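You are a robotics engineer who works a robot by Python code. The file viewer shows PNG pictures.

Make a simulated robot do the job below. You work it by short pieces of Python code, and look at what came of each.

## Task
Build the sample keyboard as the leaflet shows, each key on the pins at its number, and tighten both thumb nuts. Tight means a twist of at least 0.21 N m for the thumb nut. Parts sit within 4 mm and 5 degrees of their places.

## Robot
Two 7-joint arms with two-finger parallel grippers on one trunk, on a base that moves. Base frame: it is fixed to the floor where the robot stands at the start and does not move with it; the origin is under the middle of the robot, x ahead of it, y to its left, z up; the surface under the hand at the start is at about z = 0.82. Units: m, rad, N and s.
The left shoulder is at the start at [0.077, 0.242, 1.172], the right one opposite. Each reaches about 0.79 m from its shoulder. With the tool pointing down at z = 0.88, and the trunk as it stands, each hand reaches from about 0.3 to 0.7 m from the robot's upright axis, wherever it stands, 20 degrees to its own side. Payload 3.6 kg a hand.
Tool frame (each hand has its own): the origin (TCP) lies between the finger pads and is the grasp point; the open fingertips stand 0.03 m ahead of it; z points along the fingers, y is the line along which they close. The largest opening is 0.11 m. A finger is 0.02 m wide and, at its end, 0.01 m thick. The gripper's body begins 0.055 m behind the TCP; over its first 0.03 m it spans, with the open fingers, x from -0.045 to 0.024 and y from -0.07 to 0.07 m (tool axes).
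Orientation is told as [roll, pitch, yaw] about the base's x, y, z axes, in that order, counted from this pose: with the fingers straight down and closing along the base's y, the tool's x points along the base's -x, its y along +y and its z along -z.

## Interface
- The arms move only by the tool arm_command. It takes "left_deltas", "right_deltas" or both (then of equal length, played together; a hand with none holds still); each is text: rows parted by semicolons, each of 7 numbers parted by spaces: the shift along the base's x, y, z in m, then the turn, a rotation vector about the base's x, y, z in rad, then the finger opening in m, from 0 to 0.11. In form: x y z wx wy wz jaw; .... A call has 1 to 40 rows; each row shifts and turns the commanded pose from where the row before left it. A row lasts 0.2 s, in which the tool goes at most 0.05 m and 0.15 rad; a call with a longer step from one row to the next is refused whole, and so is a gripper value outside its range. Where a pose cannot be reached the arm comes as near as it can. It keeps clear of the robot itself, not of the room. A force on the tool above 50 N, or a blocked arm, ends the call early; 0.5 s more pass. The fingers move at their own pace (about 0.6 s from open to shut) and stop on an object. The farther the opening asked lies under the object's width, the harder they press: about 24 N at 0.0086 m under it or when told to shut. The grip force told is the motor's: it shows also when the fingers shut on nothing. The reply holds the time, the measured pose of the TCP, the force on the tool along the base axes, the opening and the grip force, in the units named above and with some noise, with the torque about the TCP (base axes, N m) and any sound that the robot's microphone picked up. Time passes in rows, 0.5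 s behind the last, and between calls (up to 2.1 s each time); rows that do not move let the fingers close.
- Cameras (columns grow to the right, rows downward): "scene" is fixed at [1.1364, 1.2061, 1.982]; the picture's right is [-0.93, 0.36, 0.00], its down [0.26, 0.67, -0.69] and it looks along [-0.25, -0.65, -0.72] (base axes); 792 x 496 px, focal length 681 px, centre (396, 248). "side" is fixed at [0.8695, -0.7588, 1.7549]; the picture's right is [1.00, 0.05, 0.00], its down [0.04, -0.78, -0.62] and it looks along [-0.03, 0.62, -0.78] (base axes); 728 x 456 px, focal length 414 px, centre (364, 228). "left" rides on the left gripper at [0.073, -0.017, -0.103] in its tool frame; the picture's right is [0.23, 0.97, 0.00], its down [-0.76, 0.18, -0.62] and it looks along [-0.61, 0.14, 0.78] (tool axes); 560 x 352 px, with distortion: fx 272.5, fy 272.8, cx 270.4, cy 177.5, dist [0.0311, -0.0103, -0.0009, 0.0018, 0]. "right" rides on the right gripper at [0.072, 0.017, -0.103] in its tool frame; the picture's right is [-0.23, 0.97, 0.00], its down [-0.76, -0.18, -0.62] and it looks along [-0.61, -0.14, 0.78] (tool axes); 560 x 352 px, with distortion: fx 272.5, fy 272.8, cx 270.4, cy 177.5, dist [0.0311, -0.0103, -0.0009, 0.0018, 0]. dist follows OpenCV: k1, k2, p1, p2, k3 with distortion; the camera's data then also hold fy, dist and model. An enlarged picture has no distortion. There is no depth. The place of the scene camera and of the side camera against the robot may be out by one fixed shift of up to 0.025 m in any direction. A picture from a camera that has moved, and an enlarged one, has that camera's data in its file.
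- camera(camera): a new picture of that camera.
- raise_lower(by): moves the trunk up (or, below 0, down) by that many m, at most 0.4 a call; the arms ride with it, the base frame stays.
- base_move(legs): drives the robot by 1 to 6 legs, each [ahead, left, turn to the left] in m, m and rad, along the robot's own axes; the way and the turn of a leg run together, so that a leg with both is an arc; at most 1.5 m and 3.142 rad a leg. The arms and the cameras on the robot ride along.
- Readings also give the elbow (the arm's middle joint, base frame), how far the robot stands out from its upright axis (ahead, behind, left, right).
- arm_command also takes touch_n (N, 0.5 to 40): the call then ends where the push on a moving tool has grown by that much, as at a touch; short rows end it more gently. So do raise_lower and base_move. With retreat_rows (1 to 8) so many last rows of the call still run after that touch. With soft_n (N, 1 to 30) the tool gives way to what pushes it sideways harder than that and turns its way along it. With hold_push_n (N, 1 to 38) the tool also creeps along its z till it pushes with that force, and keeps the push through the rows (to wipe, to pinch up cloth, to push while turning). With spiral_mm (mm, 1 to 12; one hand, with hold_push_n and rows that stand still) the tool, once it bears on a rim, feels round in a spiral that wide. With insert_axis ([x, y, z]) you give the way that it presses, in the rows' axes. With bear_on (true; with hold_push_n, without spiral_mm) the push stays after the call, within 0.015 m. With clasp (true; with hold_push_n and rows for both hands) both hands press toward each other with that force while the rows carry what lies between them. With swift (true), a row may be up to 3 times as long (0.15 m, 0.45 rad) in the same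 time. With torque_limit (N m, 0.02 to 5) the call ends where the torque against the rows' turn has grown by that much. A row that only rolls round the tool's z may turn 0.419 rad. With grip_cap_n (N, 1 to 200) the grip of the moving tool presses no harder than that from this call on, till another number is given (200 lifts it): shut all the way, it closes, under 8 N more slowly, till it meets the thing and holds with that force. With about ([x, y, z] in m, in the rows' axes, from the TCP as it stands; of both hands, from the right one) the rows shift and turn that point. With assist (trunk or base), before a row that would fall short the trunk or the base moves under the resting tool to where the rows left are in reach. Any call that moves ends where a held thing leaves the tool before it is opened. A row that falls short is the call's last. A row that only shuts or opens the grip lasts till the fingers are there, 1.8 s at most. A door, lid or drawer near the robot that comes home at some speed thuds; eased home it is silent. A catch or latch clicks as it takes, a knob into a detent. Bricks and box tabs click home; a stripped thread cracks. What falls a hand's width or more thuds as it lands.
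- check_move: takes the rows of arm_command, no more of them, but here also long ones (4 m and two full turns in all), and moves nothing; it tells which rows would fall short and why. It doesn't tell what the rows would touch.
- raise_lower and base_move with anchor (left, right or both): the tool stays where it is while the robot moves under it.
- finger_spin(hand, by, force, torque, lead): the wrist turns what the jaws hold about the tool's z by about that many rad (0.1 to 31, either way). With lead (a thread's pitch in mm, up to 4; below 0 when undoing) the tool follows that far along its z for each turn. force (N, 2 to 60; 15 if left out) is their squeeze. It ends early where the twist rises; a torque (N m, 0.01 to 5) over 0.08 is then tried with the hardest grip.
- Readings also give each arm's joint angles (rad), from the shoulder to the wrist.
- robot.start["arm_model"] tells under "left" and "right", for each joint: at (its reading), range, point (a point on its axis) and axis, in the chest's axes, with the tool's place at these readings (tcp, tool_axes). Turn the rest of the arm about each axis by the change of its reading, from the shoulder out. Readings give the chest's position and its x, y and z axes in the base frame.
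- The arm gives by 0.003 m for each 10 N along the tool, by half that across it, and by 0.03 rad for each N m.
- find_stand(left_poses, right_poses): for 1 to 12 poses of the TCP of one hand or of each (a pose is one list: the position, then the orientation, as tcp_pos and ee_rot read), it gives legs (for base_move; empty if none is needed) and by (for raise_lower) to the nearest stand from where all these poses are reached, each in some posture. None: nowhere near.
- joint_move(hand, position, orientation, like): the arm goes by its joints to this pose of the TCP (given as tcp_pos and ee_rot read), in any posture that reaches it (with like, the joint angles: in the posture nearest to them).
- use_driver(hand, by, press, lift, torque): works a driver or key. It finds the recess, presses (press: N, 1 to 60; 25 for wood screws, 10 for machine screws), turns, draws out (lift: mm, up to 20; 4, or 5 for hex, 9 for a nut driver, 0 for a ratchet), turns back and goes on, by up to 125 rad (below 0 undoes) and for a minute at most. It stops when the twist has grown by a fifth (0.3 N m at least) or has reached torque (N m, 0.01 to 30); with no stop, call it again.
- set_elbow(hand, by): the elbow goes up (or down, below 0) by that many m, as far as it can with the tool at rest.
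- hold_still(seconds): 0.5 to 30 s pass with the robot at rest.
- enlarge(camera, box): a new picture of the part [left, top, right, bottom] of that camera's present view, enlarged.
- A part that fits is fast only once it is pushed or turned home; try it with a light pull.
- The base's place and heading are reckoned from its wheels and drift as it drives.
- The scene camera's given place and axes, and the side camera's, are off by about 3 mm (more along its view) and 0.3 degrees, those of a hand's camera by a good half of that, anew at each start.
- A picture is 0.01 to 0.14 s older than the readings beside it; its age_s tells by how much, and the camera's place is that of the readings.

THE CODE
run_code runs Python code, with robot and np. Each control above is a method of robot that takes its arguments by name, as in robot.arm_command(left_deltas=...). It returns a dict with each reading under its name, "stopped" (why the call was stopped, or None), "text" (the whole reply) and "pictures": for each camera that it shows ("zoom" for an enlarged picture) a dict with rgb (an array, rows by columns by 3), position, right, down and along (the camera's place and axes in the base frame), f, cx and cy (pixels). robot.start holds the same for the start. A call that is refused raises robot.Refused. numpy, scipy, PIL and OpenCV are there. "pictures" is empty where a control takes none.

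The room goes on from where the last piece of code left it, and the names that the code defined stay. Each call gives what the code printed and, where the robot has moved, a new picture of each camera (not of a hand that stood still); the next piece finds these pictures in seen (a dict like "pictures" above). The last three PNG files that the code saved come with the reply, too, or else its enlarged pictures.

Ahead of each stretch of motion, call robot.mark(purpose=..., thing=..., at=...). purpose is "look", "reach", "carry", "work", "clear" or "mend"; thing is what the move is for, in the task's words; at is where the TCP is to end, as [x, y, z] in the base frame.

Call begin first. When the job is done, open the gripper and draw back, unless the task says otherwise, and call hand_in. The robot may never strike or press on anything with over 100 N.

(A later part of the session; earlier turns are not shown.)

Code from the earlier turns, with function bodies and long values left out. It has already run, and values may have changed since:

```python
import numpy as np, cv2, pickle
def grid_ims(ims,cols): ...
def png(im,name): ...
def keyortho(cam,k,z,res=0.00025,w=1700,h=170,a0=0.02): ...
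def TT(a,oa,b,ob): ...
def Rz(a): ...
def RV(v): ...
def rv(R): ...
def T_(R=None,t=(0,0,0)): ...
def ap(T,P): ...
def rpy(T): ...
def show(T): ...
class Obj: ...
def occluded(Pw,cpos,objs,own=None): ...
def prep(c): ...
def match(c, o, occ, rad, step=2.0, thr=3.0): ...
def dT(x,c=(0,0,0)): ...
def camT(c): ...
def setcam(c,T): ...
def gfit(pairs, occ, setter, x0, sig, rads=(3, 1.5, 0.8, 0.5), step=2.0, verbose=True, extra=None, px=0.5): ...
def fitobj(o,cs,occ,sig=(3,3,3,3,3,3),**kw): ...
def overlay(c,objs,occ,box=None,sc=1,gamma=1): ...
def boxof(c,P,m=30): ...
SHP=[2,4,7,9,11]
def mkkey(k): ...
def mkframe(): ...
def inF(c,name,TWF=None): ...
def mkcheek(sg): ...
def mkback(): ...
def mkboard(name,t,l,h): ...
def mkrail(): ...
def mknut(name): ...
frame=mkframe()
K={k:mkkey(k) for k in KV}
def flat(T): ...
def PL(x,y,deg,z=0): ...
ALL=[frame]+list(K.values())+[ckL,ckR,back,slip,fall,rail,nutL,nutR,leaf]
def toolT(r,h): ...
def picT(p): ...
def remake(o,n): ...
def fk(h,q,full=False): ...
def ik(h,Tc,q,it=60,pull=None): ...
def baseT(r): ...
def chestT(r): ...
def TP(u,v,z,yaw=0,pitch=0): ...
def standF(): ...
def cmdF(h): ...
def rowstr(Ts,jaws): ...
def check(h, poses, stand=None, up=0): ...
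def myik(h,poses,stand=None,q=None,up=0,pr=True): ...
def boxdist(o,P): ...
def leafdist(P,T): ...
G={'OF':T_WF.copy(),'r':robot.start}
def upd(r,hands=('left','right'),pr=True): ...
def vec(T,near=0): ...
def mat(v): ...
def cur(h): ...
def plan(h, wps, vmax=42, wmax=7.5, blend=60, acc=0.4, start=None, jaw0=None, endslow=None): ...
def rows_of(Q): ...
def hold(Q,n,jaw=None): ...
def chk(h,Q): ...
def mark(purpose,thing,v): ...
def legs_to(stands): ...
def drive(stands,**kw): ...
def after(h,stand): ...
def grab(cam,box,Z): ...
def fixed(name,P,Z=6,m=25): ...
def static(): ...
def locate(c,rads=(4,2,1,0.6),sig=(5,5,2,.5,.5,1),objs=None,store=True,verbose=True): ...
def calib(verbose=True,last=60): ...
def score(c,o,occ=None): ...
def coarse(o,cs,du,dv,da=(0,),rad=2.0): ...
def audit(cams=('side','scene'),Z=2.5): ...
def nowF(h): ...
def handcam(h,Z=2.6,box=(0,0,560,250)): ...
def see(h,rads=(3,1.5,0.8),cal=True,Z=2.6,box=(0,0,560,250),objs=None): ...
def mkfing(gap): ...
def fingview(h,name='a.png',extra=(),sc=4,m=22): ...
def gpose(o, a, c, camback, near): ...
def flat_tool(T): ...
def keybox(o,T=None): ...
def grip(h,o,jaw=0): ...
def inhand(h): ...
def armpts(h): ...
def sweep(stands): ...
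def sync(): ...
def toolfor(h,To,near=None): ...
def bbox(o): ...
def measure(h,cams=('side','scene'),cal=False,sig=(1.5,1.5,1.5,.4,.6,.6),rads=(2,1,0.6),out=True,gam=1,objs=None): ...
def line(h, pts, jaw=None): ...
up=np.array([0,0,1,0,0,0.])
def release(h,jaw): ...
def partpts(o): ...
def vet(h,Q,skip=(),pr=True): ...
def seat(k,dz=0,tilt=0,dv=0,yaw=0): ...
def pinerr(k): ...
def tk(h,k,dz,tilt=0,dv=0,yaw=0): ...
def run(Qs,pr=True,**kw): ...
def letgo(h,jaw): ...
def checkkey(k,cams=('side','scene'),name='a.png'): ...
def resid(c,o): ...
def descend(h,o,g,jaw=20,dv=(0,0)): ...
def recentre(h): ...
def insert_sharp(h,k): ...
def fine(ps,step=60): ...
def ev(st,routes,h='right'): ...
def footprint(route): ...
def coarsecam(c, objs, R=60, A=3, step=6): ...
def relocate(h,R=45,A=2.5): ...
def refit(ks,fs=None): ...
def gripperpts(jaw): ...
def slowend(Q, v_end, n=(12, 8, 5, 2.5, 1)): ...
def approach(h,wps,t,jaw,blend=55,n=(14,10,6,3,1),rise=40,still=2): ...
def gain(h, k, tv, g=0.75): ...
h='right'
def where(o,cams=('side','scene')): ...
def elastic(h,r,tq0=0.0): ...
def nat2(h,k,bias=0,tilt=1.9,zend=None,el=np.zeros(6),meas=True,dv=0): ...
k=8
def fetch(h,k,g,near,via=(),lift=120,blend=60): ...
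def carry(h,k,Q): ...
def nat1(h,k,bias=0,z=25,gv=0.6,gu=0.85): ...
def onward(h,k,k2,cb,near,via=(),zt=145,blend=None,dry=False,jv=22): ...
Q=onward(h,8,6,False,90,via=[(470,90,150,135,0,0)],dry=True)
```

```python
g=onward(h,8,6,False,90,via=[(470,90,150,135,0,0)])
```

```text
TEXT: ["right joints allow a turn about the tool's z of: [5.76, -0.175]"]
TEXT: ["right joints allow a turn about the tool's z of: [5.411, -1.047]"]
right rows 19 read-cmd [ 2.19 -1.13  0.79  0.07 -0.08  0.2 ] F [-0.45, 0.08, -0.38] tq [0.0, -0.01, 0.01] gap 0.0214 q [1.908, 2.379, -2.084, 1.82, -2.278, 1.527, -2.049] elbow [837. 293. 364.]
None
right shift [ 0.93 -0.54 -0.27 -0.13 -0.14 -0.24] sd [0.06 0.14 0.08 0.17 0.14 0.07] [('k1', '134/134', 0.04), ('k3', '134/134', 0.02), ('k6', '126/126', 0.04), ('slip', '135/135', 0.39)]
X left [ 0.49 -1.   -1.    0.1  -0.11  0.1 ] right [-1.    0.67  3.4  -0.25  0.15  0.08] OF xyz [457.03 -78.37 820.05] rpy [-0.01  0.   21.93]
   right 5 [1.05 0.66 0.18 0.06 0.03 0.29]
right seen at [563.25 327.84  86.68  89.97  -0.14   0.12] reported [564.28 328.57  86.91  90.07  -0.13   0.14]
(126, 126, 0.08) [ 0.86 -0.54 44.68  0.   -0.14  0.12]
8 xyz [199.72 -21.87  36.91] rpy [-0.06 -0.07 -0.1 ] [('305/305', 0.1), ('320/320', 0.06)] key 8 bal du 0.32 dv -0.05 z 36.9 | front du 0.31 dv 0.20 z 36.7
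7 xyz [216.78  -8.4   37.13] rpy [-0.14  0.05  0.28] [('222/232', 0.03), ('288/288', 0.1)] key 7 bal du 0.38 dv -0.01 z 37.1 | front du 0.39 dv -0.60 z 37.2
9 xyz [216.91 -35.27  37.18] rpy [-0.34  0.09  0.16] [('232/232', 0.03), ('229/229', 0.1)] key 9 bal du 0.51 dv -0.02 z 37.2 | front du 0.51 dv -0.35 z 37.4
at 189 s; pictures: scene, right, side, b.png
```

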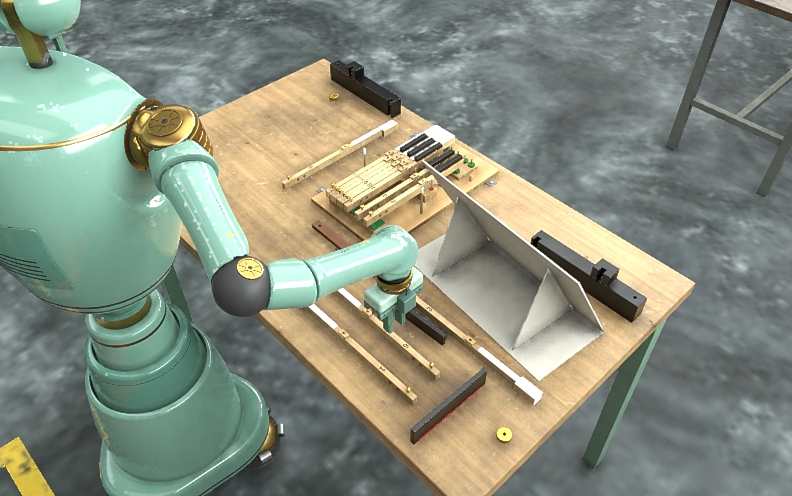

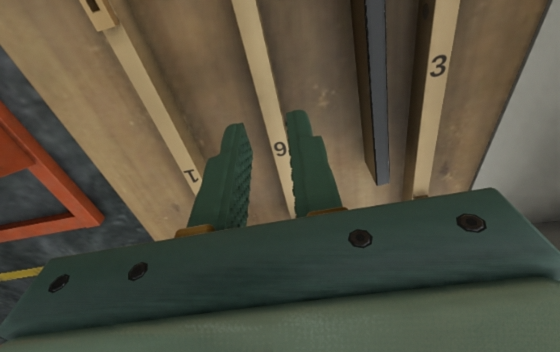

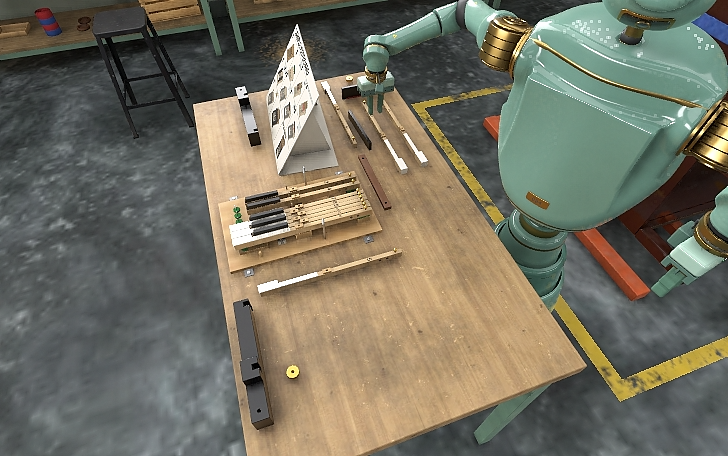

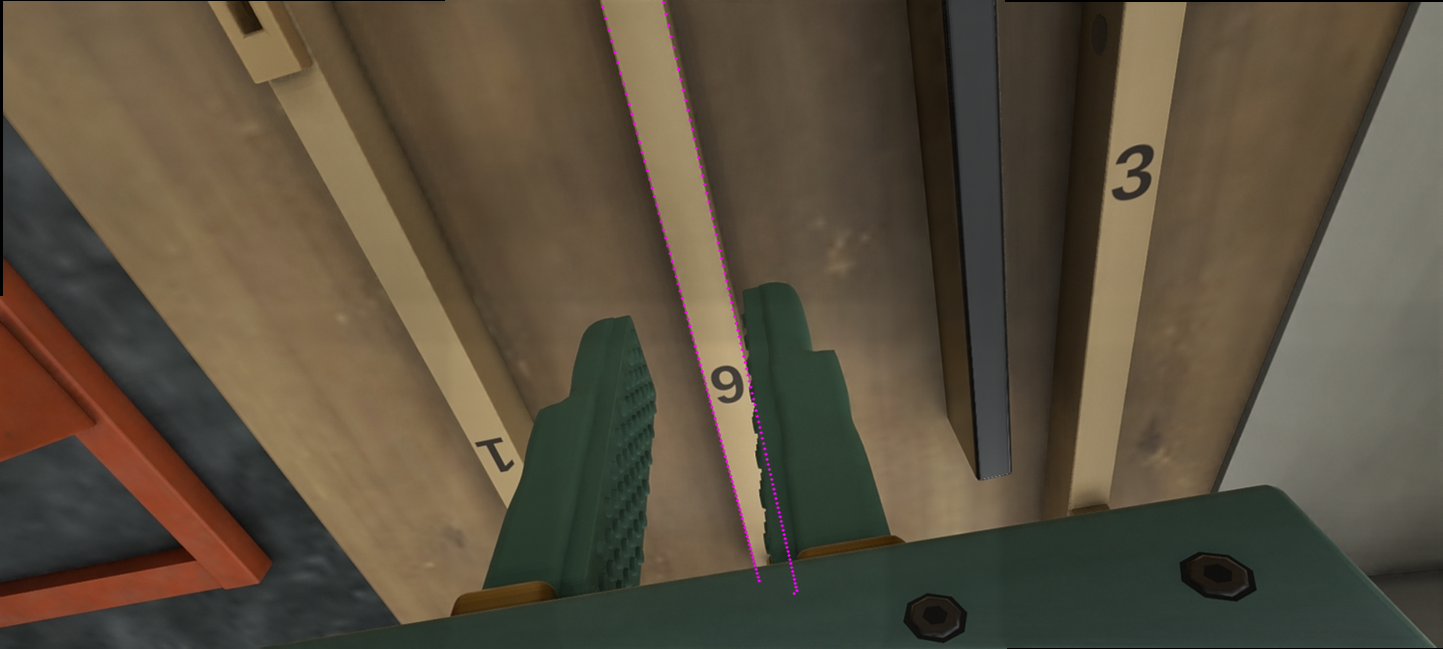

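```python
k=6
Q=fetch(h,k,g,0,via=[(450,95,168,45,0,0)],lift=100,blend=[50,80])
print(np.round(Q[:,:4]))
```

```text
right shift [-0.01  0.05  0.03 -0.01 -0.01 -0.07] sd [0.05 0.14 0.08 0.1  0.09 0.06] [('k1', '134/134', 0.04), ('k3', '134/134', 0.03), ('k6', '126/126', 0.05), ('slip', '135/135', 0.38)]
right seen at [563.23 327.89  86.71  89.92  -0.15   0.12] reported [564.28 328.57  86.91  90.07  -0.13   0.14]
k6 match 126 126 0.05
TEXT: ["right joints allow a turn about the tool's z of: [5.236, -1.222]"]
right rows 6 read-cmd [-2.87 -0.13  0.77 -0.23  0.27 -0.33] F [-0.4, 0.4, 0.1] tq [0.01, -0.01, 0.01] gap 0.0214 q [1.99, 2.346, -2.239, 1.728, -2.29, 1.414, -2.009] elbow [824. 291. 348.]
right shift [-1.37  0.64  0.29 -0.02  0.1   0.12] sd [0.05 0.12 0.06 0.1  0.08 0.07] [('k1', '141/147', 0.04), ('k3', '97/100', 0.11), ('k6', '119/119', 0.05), ('slip', '111/111', 0.29)]
right seen at [561.   329.04  42.28  89.8    0.26  -0.27] reported [560.56 328.94  42.98  89.87   0.29  -0.31]
match 119 119 0.06 err [-1.38  0.66  0.28 -0.16  0.26 -0.27]
TEXT: ["right joints allow a turn about the tool's z of: [5.236, -1.222]"]
gap 0.0114 23.7 F [-0.6, 0.1, 0.8]
tool in part: xyz [82.65  0.   42.28] rpy [ 0.   -0.26  0.  ]
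arm-leaf 152 151 145 126 108 94 81 69 57 45 39 38 41 49 62 78 94 94 90 87 86 86 86 86
grip-obj 37slip 41slip 44slip 68slip 86slip 88slip 92slip 96slip 105gus 102k2 80k2 67k2 65k2 64k4 71k4 77k4 64k7 47k7 39k7 34k7 31k7 30k7 30k7 30k7
part-leaf 276 272 259 240 226 204 183 169 161 158 155 152 149 149 154 163 175 177 177 177 177 177 177 177
part-obj 46slip 46slip 46slip 61slip 74slip 76slip 50k7 43k8 47k4 49frame 32frame 47frame 52k2 52k2 51k4 50k4 37k7 20k7 12k7 7k7 4k7 4k7 4k7 4k7
part-chest 226 226 225 224 237 264 297 324 334 328 314 305 303 306 312 323 337 340 340 341 341 341 341 341
every row is in reach j7 [-1.96  0.36] j4 [1.43 2.17]
[[561. 329.  42.  90.]
 [561. 329.  52.  90.]
 [561. 329.  77.  90.]
 [559. 326. 117.  89.]
 [547. 300. 143.  84.]
 [531. 265. 149.  78.]
 [514. 229. 153.  71.]
 [497. 193. 157.  64.]
 [480. 158. 161.  57.]
 [460. 125. 164.  50.]
 [438.  98. 166.  43.]
 [414.  78. 167.  36.]
 [388.  62. 166.  29.]
 [362.  48. 166.  21.]
 [335.  34. 165.  14.]
 [309.  19. 164.   7.]
 [284.   6. 151.   1.]
 [282.   5. 134.   0.]
 [282.   5. 126.   0.]
 [282.   5. 121.   0.]
 [282.   5. 118.   0.]
 [282.   5. 117.   0.]
 [282.   5. 117.   0.]
 [282.   5. 117.   0.]]
at 191 s; pictures: scene, right, side, 1063_zoom.png, 1064_zoom.png, 1065_zoom.png
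```

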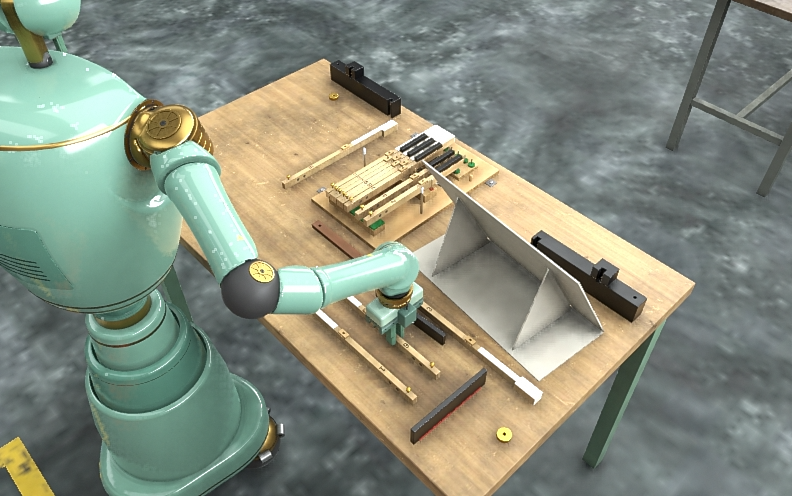

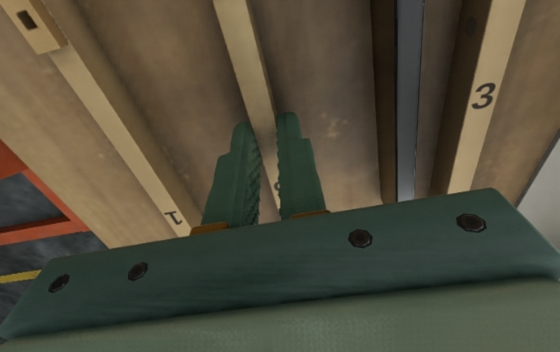

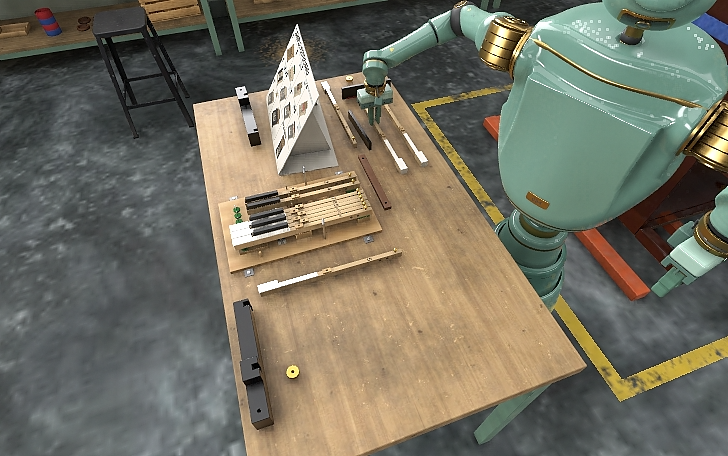

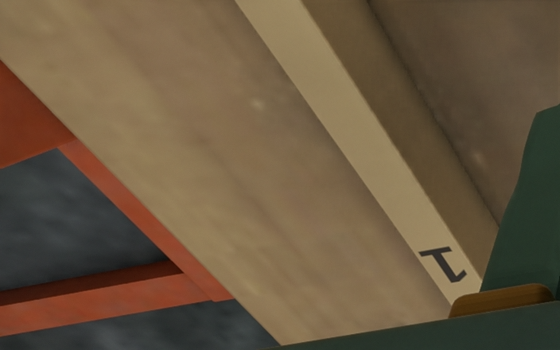

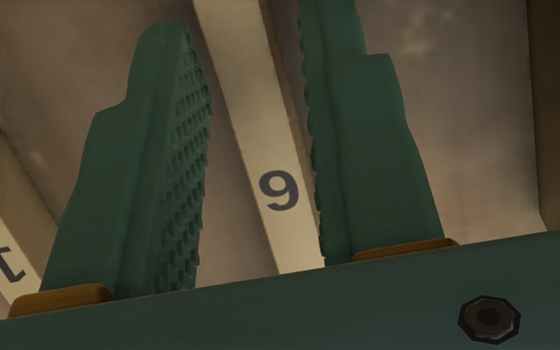

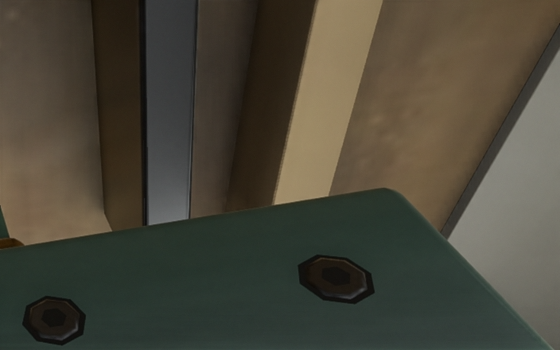

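```python
v0=cur(h); t=toolfor(h,seat(k,38),0)
for via in ([(465,50,165,45,0,0)],[(460,40,163,50,0,0)],[(470,45,163,55,0,0)]):
    Q=approach(h,[(v0+95*up,0)]+[(np.array(w,float),0) for w in via],t,0,blend=[50,70],n=(8,5,2.5,1),rise=30); print(via); vet(h,Q)
```

```text
[(465, 50, 165, 45, 0, 0)]
arm-leaf 152 151 144 125 110 100 91 82 74 74 77 76 71 70 75 84 94 93 89 87 86 85 85 85
grip-obj 37slip 41slip 45slip 69slip 83slip 84slip 87slip 94slip 113slip 96k2 78k2 67k2 63k4 62k4 68k7 77k4 65k7 47k7 39k7 34k7 31k7 30k7 30k7 30k7
part-leaf 276 271 258 239 230 211 196 188 188 192 193 189 180 172 169 170 175 177 177 177 177 177 177 177
part-obj 46slip 46slip 46slip 62slip 71slip 72slip 53k9 39k11 43k12 47k8 29frame 28frame 42frame 50k4 50k4 50k4 38k7 20k7 12k7 7k7 4k7 4k7 4k7 4k7
part-chest 226 226 224 225 236 257 284 306 311 300 283 276 280 289 301 317 337 340 340 341 341 341 341 341
every row is in reach j7 [-1.96  0.35] j4 [1.43 2.27]
[(460, 40, 163, 50, 0, 0)]
arm-leaf 152 151 145 125 110 100 90 81 73 74 80 83 80 76 76 80 87 94 93 89 86 85 85 85 85
grip-obj 37slip 41slip 45slip 68slip 82slip 83slip 86slip 92slip 110slip 96k2 78k2 68k4 61k4 61k4 63k4 70k7 76k4 65k7 47k7 39k7 34k7 31k7 30k7 30k7 30k7
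part-leaf 276 271 259 239 229 214 200 192 192 194 197 196 188 180 174 171 172 175 177 177 177 177 177 177 177
part-obj 46slip 46slip 46slip 61slip 71slip 71slip 62k9 41k11 40k12 44k12 47k8 29frame 27frame 47frame 49k4 49k4 49k4 38k7 20k7 12k7 7k7 4k7 4k7 4k7 4k7
part-chest 226 226 225 224 232 250 273 293 308 304 293 283 283 288 296 306 320 337 340 340 341 341 341 341 341
every row is in reach j7 [-1.96  0.35] j4 [1.43 2.27]
[(470, 45, 163, 55, 0, 0)]
arm-leaf 152 151 145 126 112 103 95 86 78 78 84 86 82 76 74 76 81 87 94 93 89 86 85 84 84 84
grip-obj 37slip 41slip 44slip 67slip 82slip 83slip 86slip 90slip 106slip 104k2 86k2 73k2 64k4 61k4 61k4 64k7 72k7 76k4 64k7 47k7 39k7 34k7 31k7 30k7 30k7 30k7
part-leaf 276 272 259 240 229 219 207 199 198 199 201 199 192 183 177 172 170 171 175 177 177 177 177 177 177 177
part-obj 46slip 46slip 46slip 60slip 72slip 72slip 73k9 51k11 41k12 43k12 47k12 47frame 27frame 30frame 49k4 49k4 49k4 49k4 37k7 20k7 12k7 7k7 4k7 4k7 4k7 4k7
part-chest 226 226 225 223 228 241 259 278 296 299 295 288 285 288 293 300 309 322 337 340 340 341 341 341 341 341
every row is in reach j7 [-1.96  0.35] j4 [1.43 2.29]
at 191 s; pictures: scene, side
```

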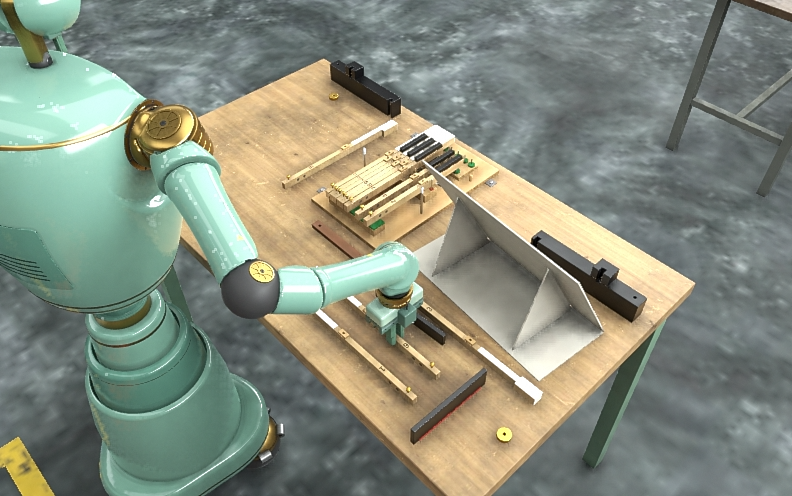

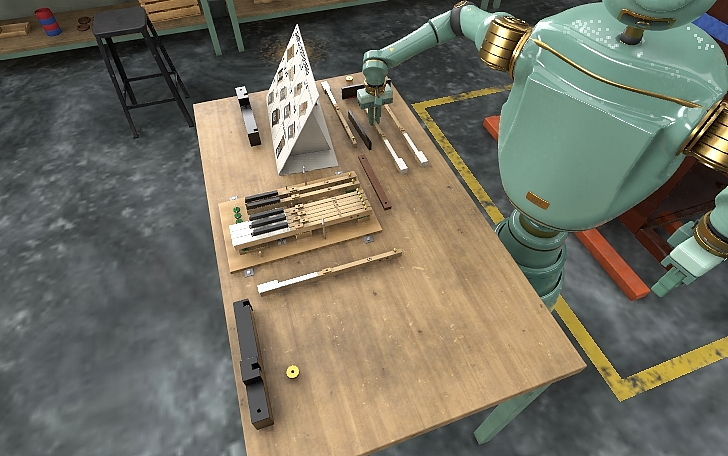

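```python
Q=approach(h,[(v0+95*up,0),(np.array((462,52,167,45,0,0),float),0)],t,0,blend=[50,70],n=(8,5,2.5,1),rise=30)
r=carry(h,k,Q)
```

```text
TEXT: ["right joints allow a turn about the tool's z of: [2.618, -3.316]"]
right rows 23 read-cmd [-3.52  2.88  0.47  0.31  0.09 -0.16] F [-0.34, 0.1, -0.65] tq [0.03, -0.02, -0.04] gap 0.0114 q [1.698, 1.089, -2.04, 1.412, -1.859, 1.354, 0.353] elbow [493. 164. 424.]
None
right shift [-1.14  0.42 -0.24  0.15  0.03  0.04] sd [0.07 0.02 0.06 0.03 0.06 0.04] [('frame', '249/263', 0.04), ('k2', '144/144', 0.04), ('k3', '21/21', 0.09), ('k4', '112/113', 0.11), ('k5', '151/151', 0.13), ('k7', '55/55', 0.09), ('k8', '93/93', 0.16), ('k9', '100/100', 0.06), ('k10', '106/108', 0.26), ('k11', '141/147', 0.04), ('k12', '147/162', 0.46), ('back', '39/39', 0.04), ('slip', '16/18', 0.65)]
right seen at [280.95   5.33 116.95   0.33   0.18  -0.4 ] reported [280.28   6.11 117.21   0.38   0.12  -0.45]
[('side', 'k6', '367/367', 0.08), ('scene', 'k6', '320/349', 0.11), ('right', 'k6', '69/70', 0.09)] sd [0.09 0.05 0.06 0.36 0.05 0.05]
k6 by hand xyz [198.39   4.97  74.47] rpy [ 0.17 -0.14  0.33] | fitted xyz [198.68   4.96  74.63] rpy [ 0.05 -0.14  0.62]
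tool in part: xyz [82.37 -0.48 42.11] rpy [ 0.12 -0.26 -0.28]
key 6 bal du -0.72 dv -0.08 z 74.6 | front du -0.66 dv -1.70 z 74.3
at 195 s; pictures: scene, right, side, b.png, a.png
```

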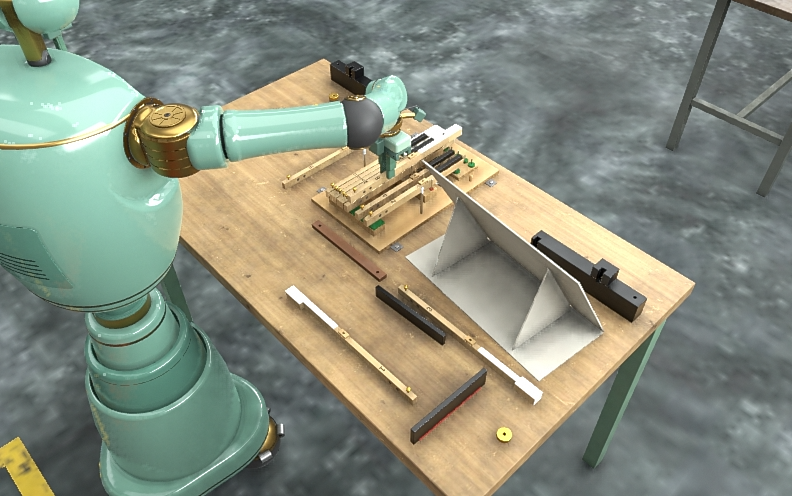

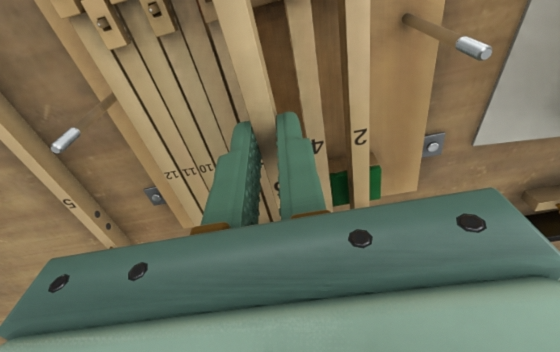

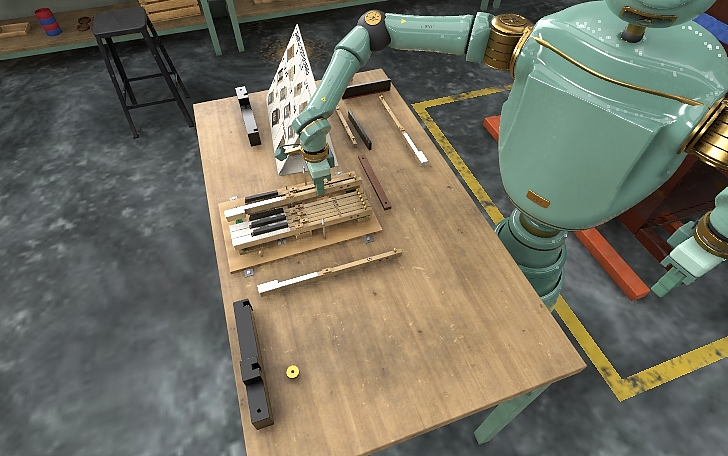

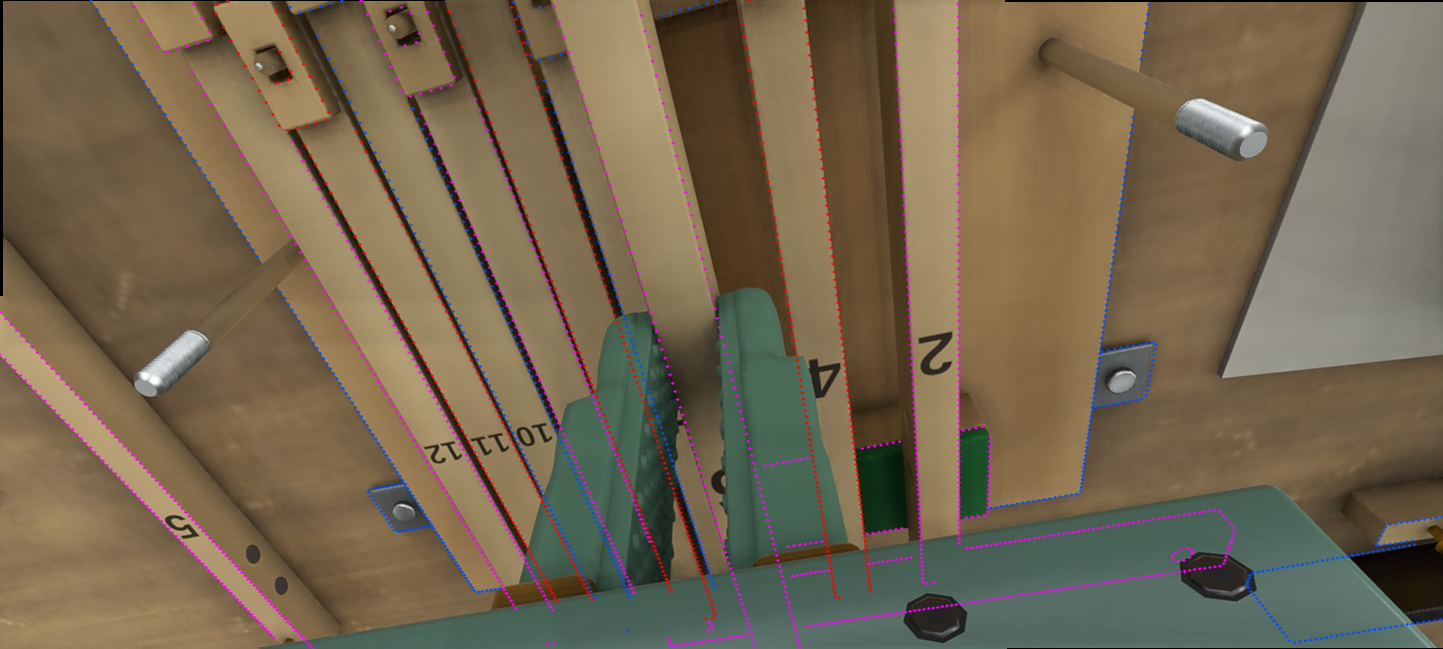

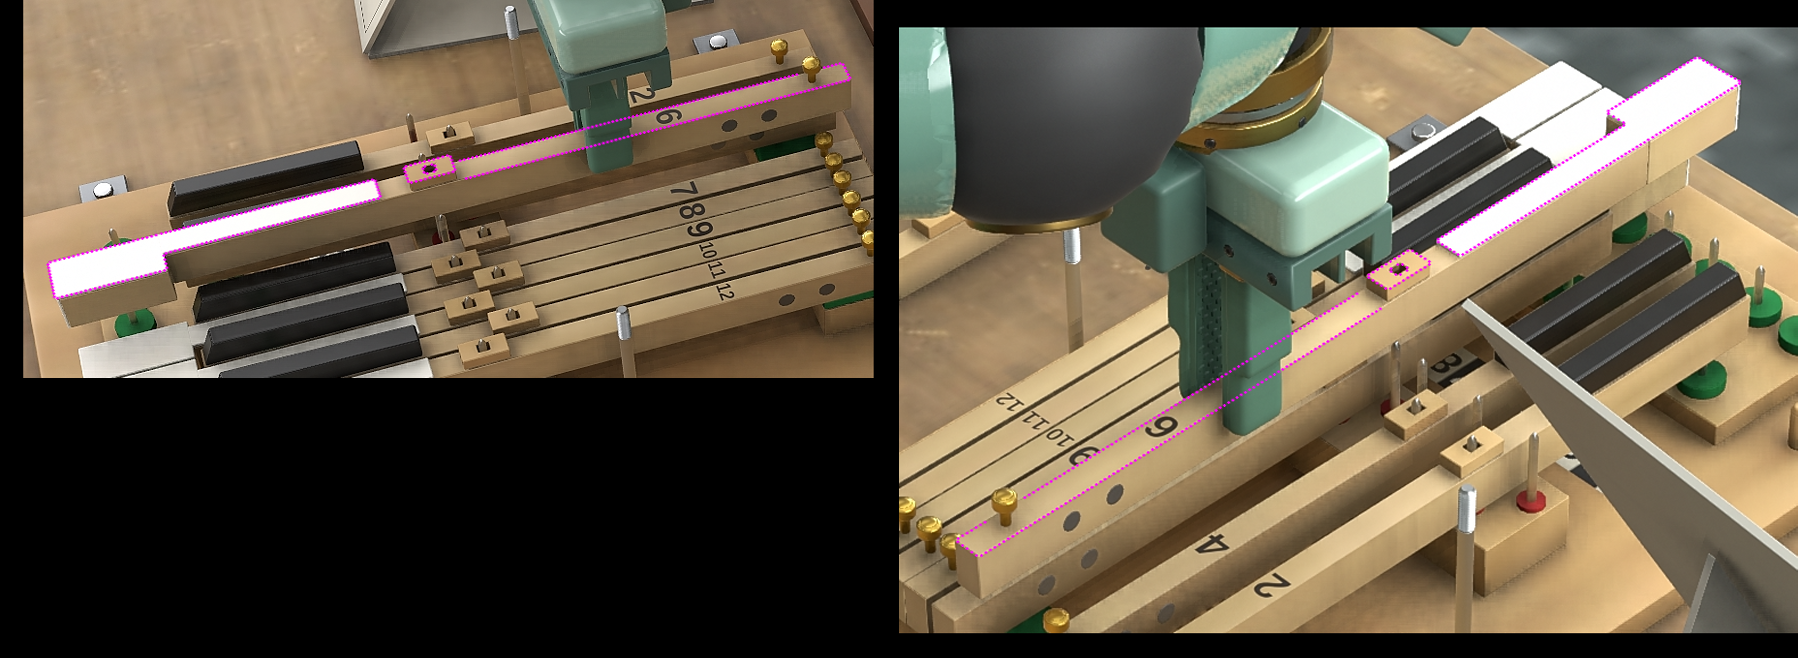

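```python
r=nat1(h,k,0.4,gv=0.75,gu=0.7)
```

```text
TEXT: ["right joints allow a turn about the tool's z of: [2.618, -3.316]"]
right rows 9 read-cmd [ 2.55  0.65  0.53 -0.29  0.17  0.3 ] F [-0.2, -0.37, -1.03] tq [-0.02, -0.02, 0.0] gap 0.0114 q [1.667, 1.079, -2.035, 1.4, -1.854, 1.328, 0.38] elbow [490. 158. 419.]
stopped None
right shift [ 1.51 -0.35  0.33 -0.14 -0.04 -0.13] sd [0.07 0.03 0.06 0.03 0.06 0.04] [('frame', '242/254', 0.05), ('k2', '133/135', 0.04), ('k3', '11/11', 0.09), ('k4', '104/105', 0.1), ('k5', '130/130', 0.13), ('k7', '51/51', 0.07), ('k8', '83/83', 0.2), ('k9', '98/98', 0.03), ('k10', '106/110', 0.28), ('k11', '142/149', 0.05), ('k12', '151/157', 0.47), ('back', '26/26', 0.02), ('slip', '9/15', 0.59), ('rail', '2/28', 0.63)]
right seen at [282.56   4.35 105.19  -0.6    0.23  -0.58] reported [282.97   6.02 105.66  -0.48   0.26  -0.61]
[('side', 'k6', '364/368', 0.06), ('scene', 'k6', '337/352', 0.12), ('right', 'k6', '70/71', 0.1)] sd [0.09 0.05 0.06 0.36 0.05 0.05]
k6 by hand xyz [200.43   5.37  62.63] rpy [ 0.11 -0.32 -0.32] | fitted xyz [200.43   5.39  62.56] rpy [-0.02 -0.35 -0.39]
tool in part: xyz [82.39 -0.5  42.13] rpy [ 0.26 -0.23 -0.21]
key 6 bal du 1.03 dv 0.36 z 62.6 | front du 1.00 dv 1.39 z 61.7
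at 197 s; pictures: scene, right, side, b.png, a.png
```

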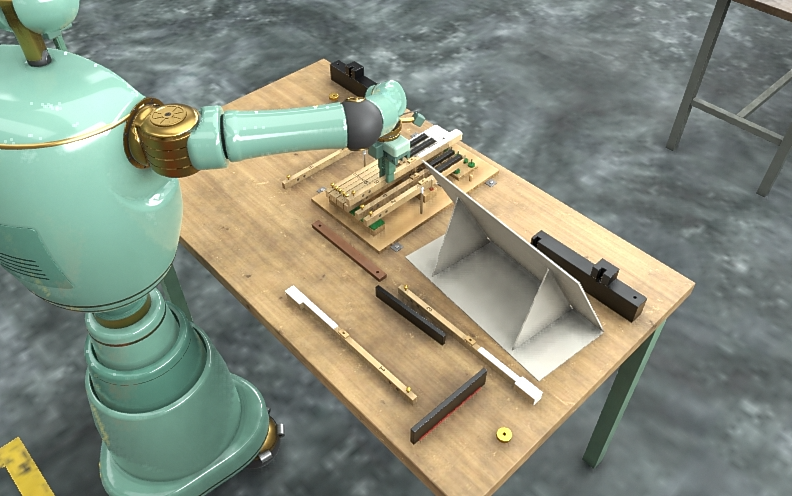

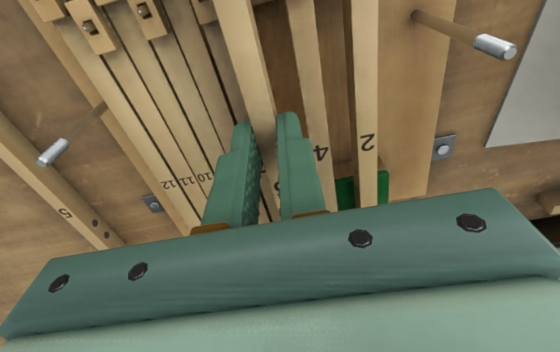

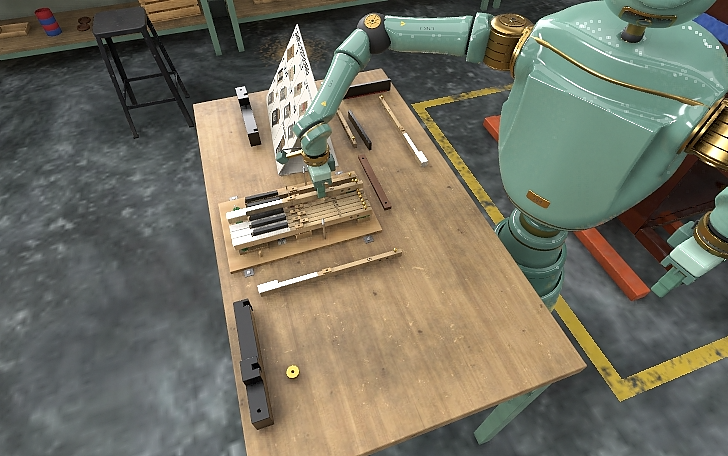

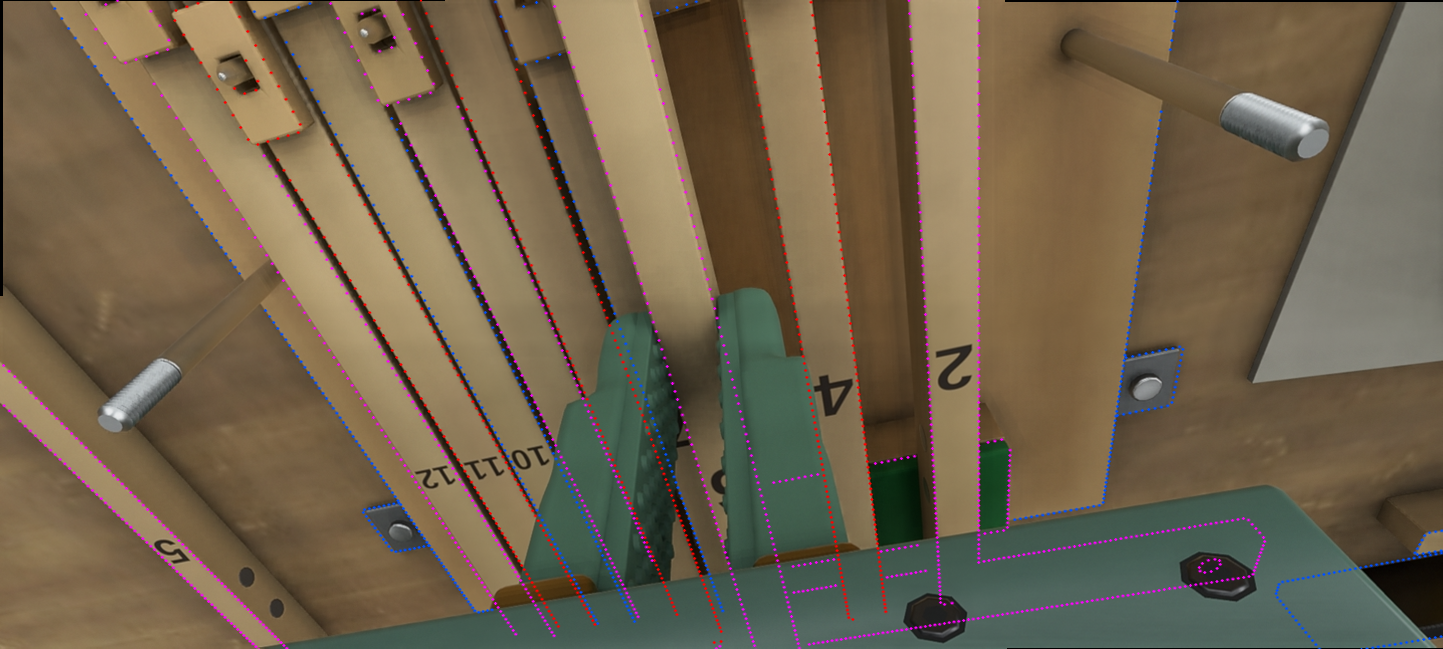

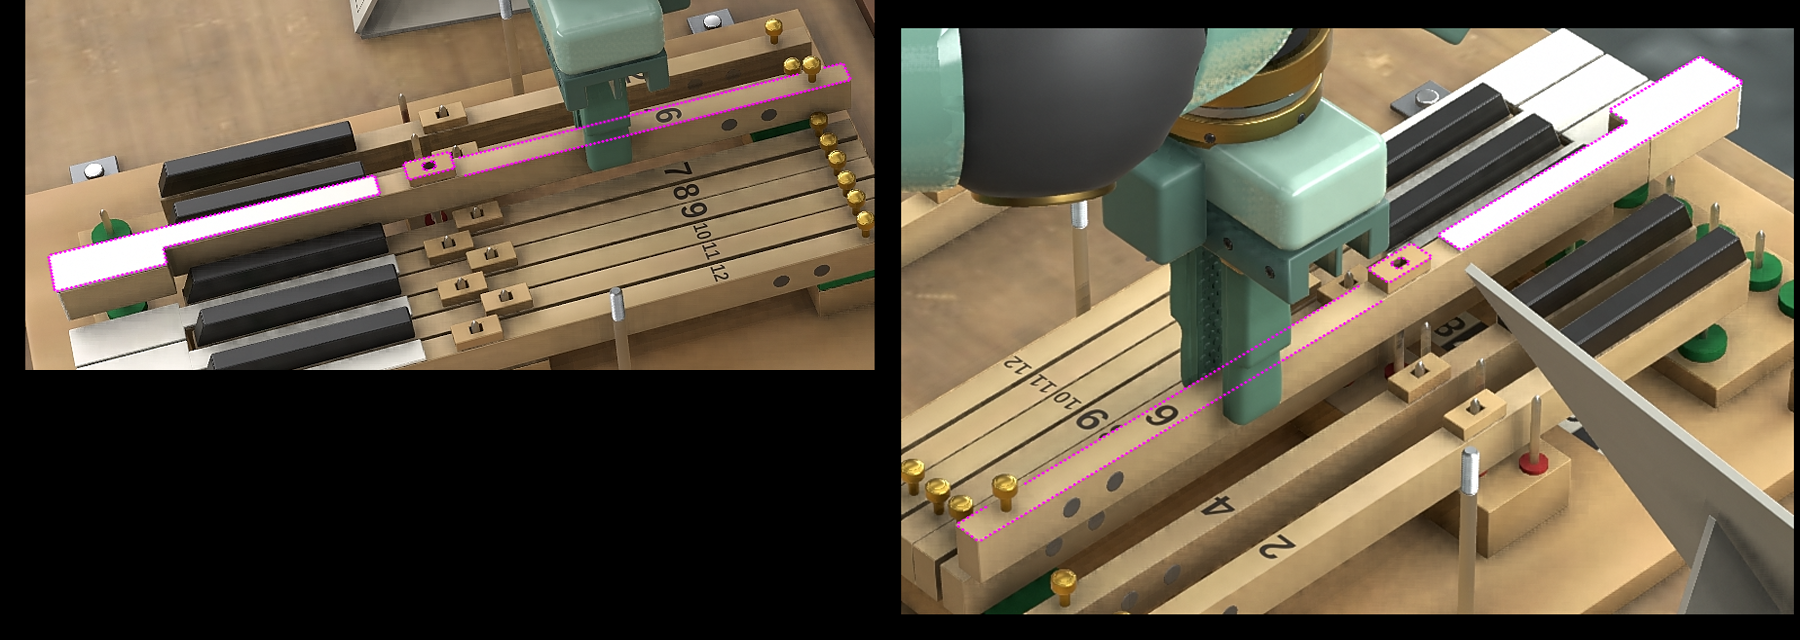

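```python
def nat2(h,k,bias=0,tilt=1.9,zend=None,el=np.zeros(6),meas=True,dv=0,tip=58.9):
    y=-np.degrees(bias/151)
    def f(dz,tl,yy=y):
        T=seat(k,dz,tl,dv,yy); T[0,3]+=0.2*tl; return toolfor(h,T)+el
    if zend is None: zend=6.5+(30+tip-f(6.5,tilt)[2])
    print('zend',zend)
    Q=hold(line(h,[(f(22,tilt*0.7),2),(f(14,tilt),4),(f(zend,tilt,y*0.8),4)]),2)
    mark('work','key %d'%k,f(zend,tilt)); r=run({h:Q},touch_n=4.5); print('stopped',r['stopped'],r['text'][-200:] if r['stopped'] else '')
    if meas: c,fs=measure(h); pinerr(k)
    return r
r=nat2(h,k,0.6,dv=0.1,el=np.r_[0.45,0,0,0,0,0])
```

```text
zend 7.166004149891535
TEXT: ["right joints allow a turn about the tool's z of: [2.618, -3.316]"]
right rows 12 read-cmd [-1.43 -1.07 -0.19 -0.04 -0.03 -0.23] F [-0.21, 0.19, 0.7] tq [0.03, -0.02, -0.02] gap 0.0114 q [1.616, 1.037, -2.026, 1.323, -1.808, 1.318, 0.332] elbow [485. 146. 412.]
stopped None 
right shift [-0.82 -0.3  -0.04  0.06  0.04  0.13] sd [0.07 0.03 0.05 0.03 0.07 0.05] [('frame', '211/223', 0.04), ('k2', '122/127', 0.02), ('k3', '1/1', 0.04), ('k4', '97/97', 0.11), ('k5', '89/89', 0.14), ('k7', '51/51', 0.12), ('k8', '68/68', 0.18), ('k9', '98/98', 0.08), ('k10', '107/111', 0.27), ('k11', '139/147', 0.07), ('k12', '143/145', 0.45), ('back', '19/19', 0.12), ('rail', '2/10', 0.79)]
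right seen at [280.39   4.04  88.85  -0.36   0.26  -2.34] reported [280.17   4.99  89.18  -0.31   0.26  -2.39]
[('side', 'k6', '316/316', 0.06), ('scene', 'k6', '325/343', 0.05), ('right', 'k6', '70/71', 0.06)] sd [0.1  0.05 0.06 0.36 0.05 0.05]
k6 by hand xyz [199.6    4.76  43.73] rpy [ 0.01 -2.11 -0.15] | fitted xyz [199.6    4.68  43.69] rpy [-0.04 -2.13 -0.13]
tool in part: xyz [82.41 -0.48 42.14] rpy [ 0.31 -0.21 -0.23]
key 6 bal du 0.20 dv -0.36 z 43.7 | front du 0.29 dv -0.01 z 38.1
at 200 s; pictures: scene, right, side, b.png, a.png
```

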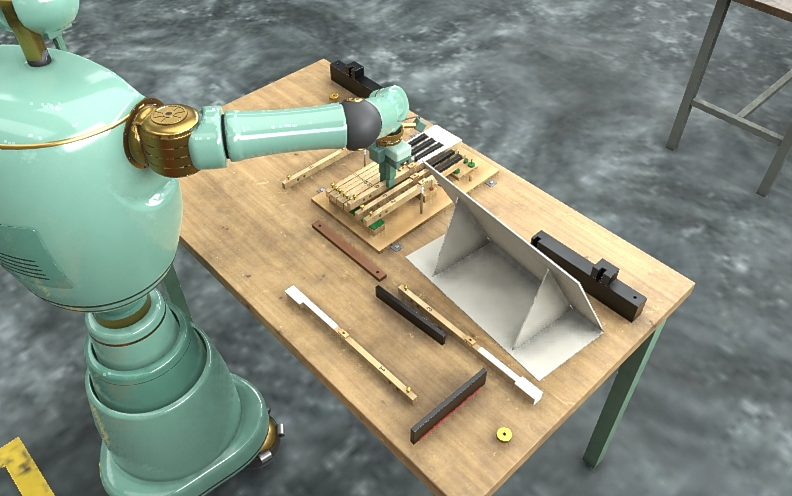

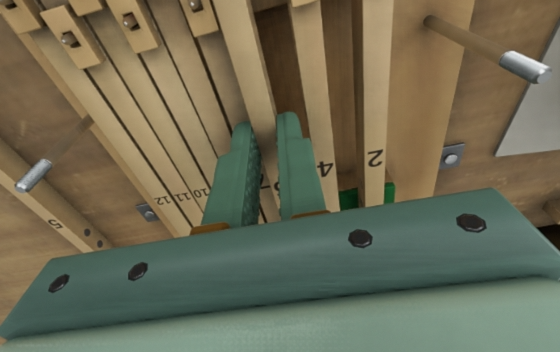

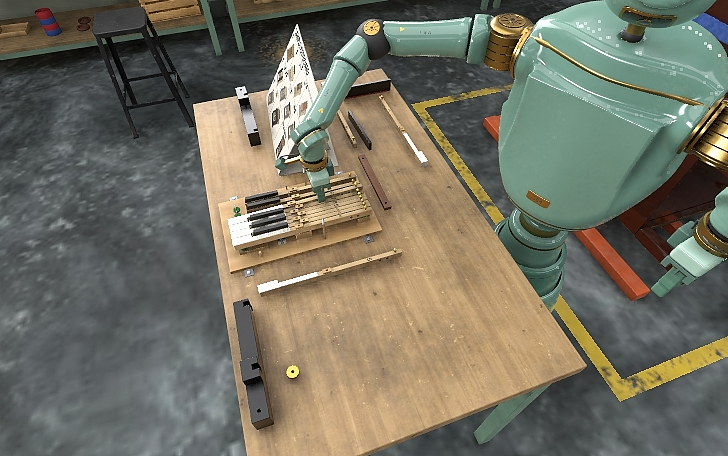

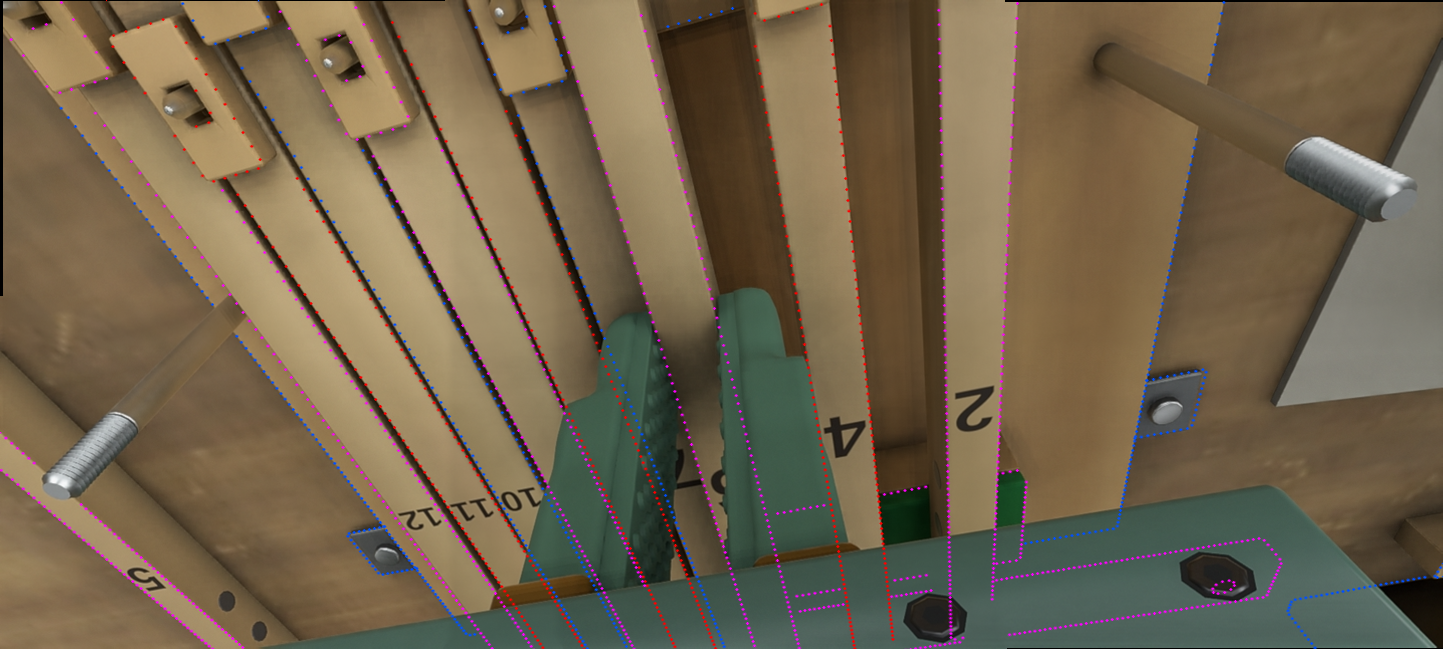

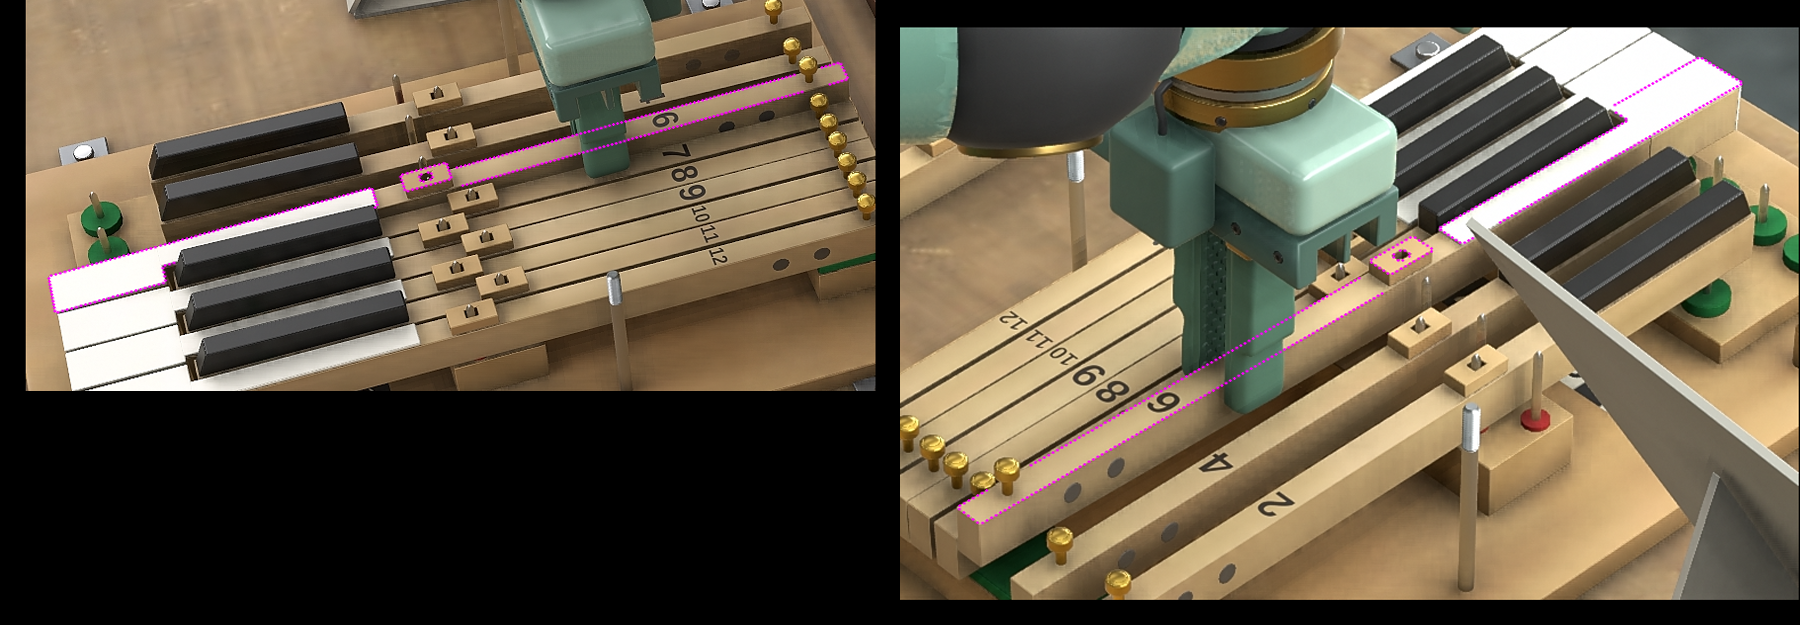

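```python
Q=onward(h,6,5,False,0,zt=150,dry=True)
g=onward(h,6,5,False,0,zt=150)
```

```text
arm-leaf 78 81 92 114 123 138 156 171 176 173 172 172 172
grip-obj 1k7 3k6 27k6 52k6 35frame 32frame 38frame 64frame 71k5 47k5 37k5 37k5 37k5
every row is in reach j7 [0.34 0.78] j4 [1.31 1.5 ]
TEXT: ["right joints allow a turn about the tool's z of: [2.618, -3.316]"]
TEXT: ["right joints allow a turn about the tool's z of: [2.269, -3.84]"]
right rows 12 read-cmd [ 0.21 -0.36 -0.83 -0.04 -0.17  0.13] F [-0.13, 0.02, -0.17] tq [0.04, 0.0, 0.02] gap 0.0215 q [1.578, 0.606, -1.951, 1.323, -1.911, 1.335, 0.798] elbow [450.  18. 396.]
None
right shift [ 1.25 -0.51 -0.75  0.01 -0.23 -0.01] sd [0.32 0.08 0.24 0.29 0.25 0.1 ] [('frame', '129/130', 0.13), ('k5', '123/123', 0.03), ('k10', '2/2', 0.3), ('k11', '25/25', 0.21), ('k12', '70/70', 0.21), ('back', '18/18', 0.07), ('rail', '15/16', 0.3)]
X left [ 0.49 -1.   -1.    0.1  -0.11  0.1 ] right [-1.03  0.66  3.4  -0.24  0.15  0.08] OF xyz [456.91 -78.29 820.1 ] rpy [-0.01  0.   21.93]
   right 5 [-0.98  0.85  0.19 -0.02  0.13  0.1 ]
right seen at [ 318.22 -211.57   86.27   -0.25   -0.17    0.06] reported [ 317.02 -210.71   86.45   -0.23   -0.18    0.07]
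(123, 123, 0.06) [ 1.37 -0.5  44.27 -0.01 -0.17  0.06]
6 xyz [199.61   4.93  36.94] rpy [-0.1  -0.04 -0.19] [('231/232', 0.08), ('343/344', 0.09)] key 6 bal du 0.21 dv -0.10 z 36.9 | front du 0.19 dv 0.40 z 36.8
7 xyz [216.66  -8.83  37.23] rpy [-0.1   0.15 -0.35] [('177/183', 0.07), ('263/264', 0.09)] key 7 bal du 0.26 dv -0.44 z 37.2 | front du 0.26 dv 0.31 z 37.5
at 203 s; pictures: scene, right, side, b.png
```

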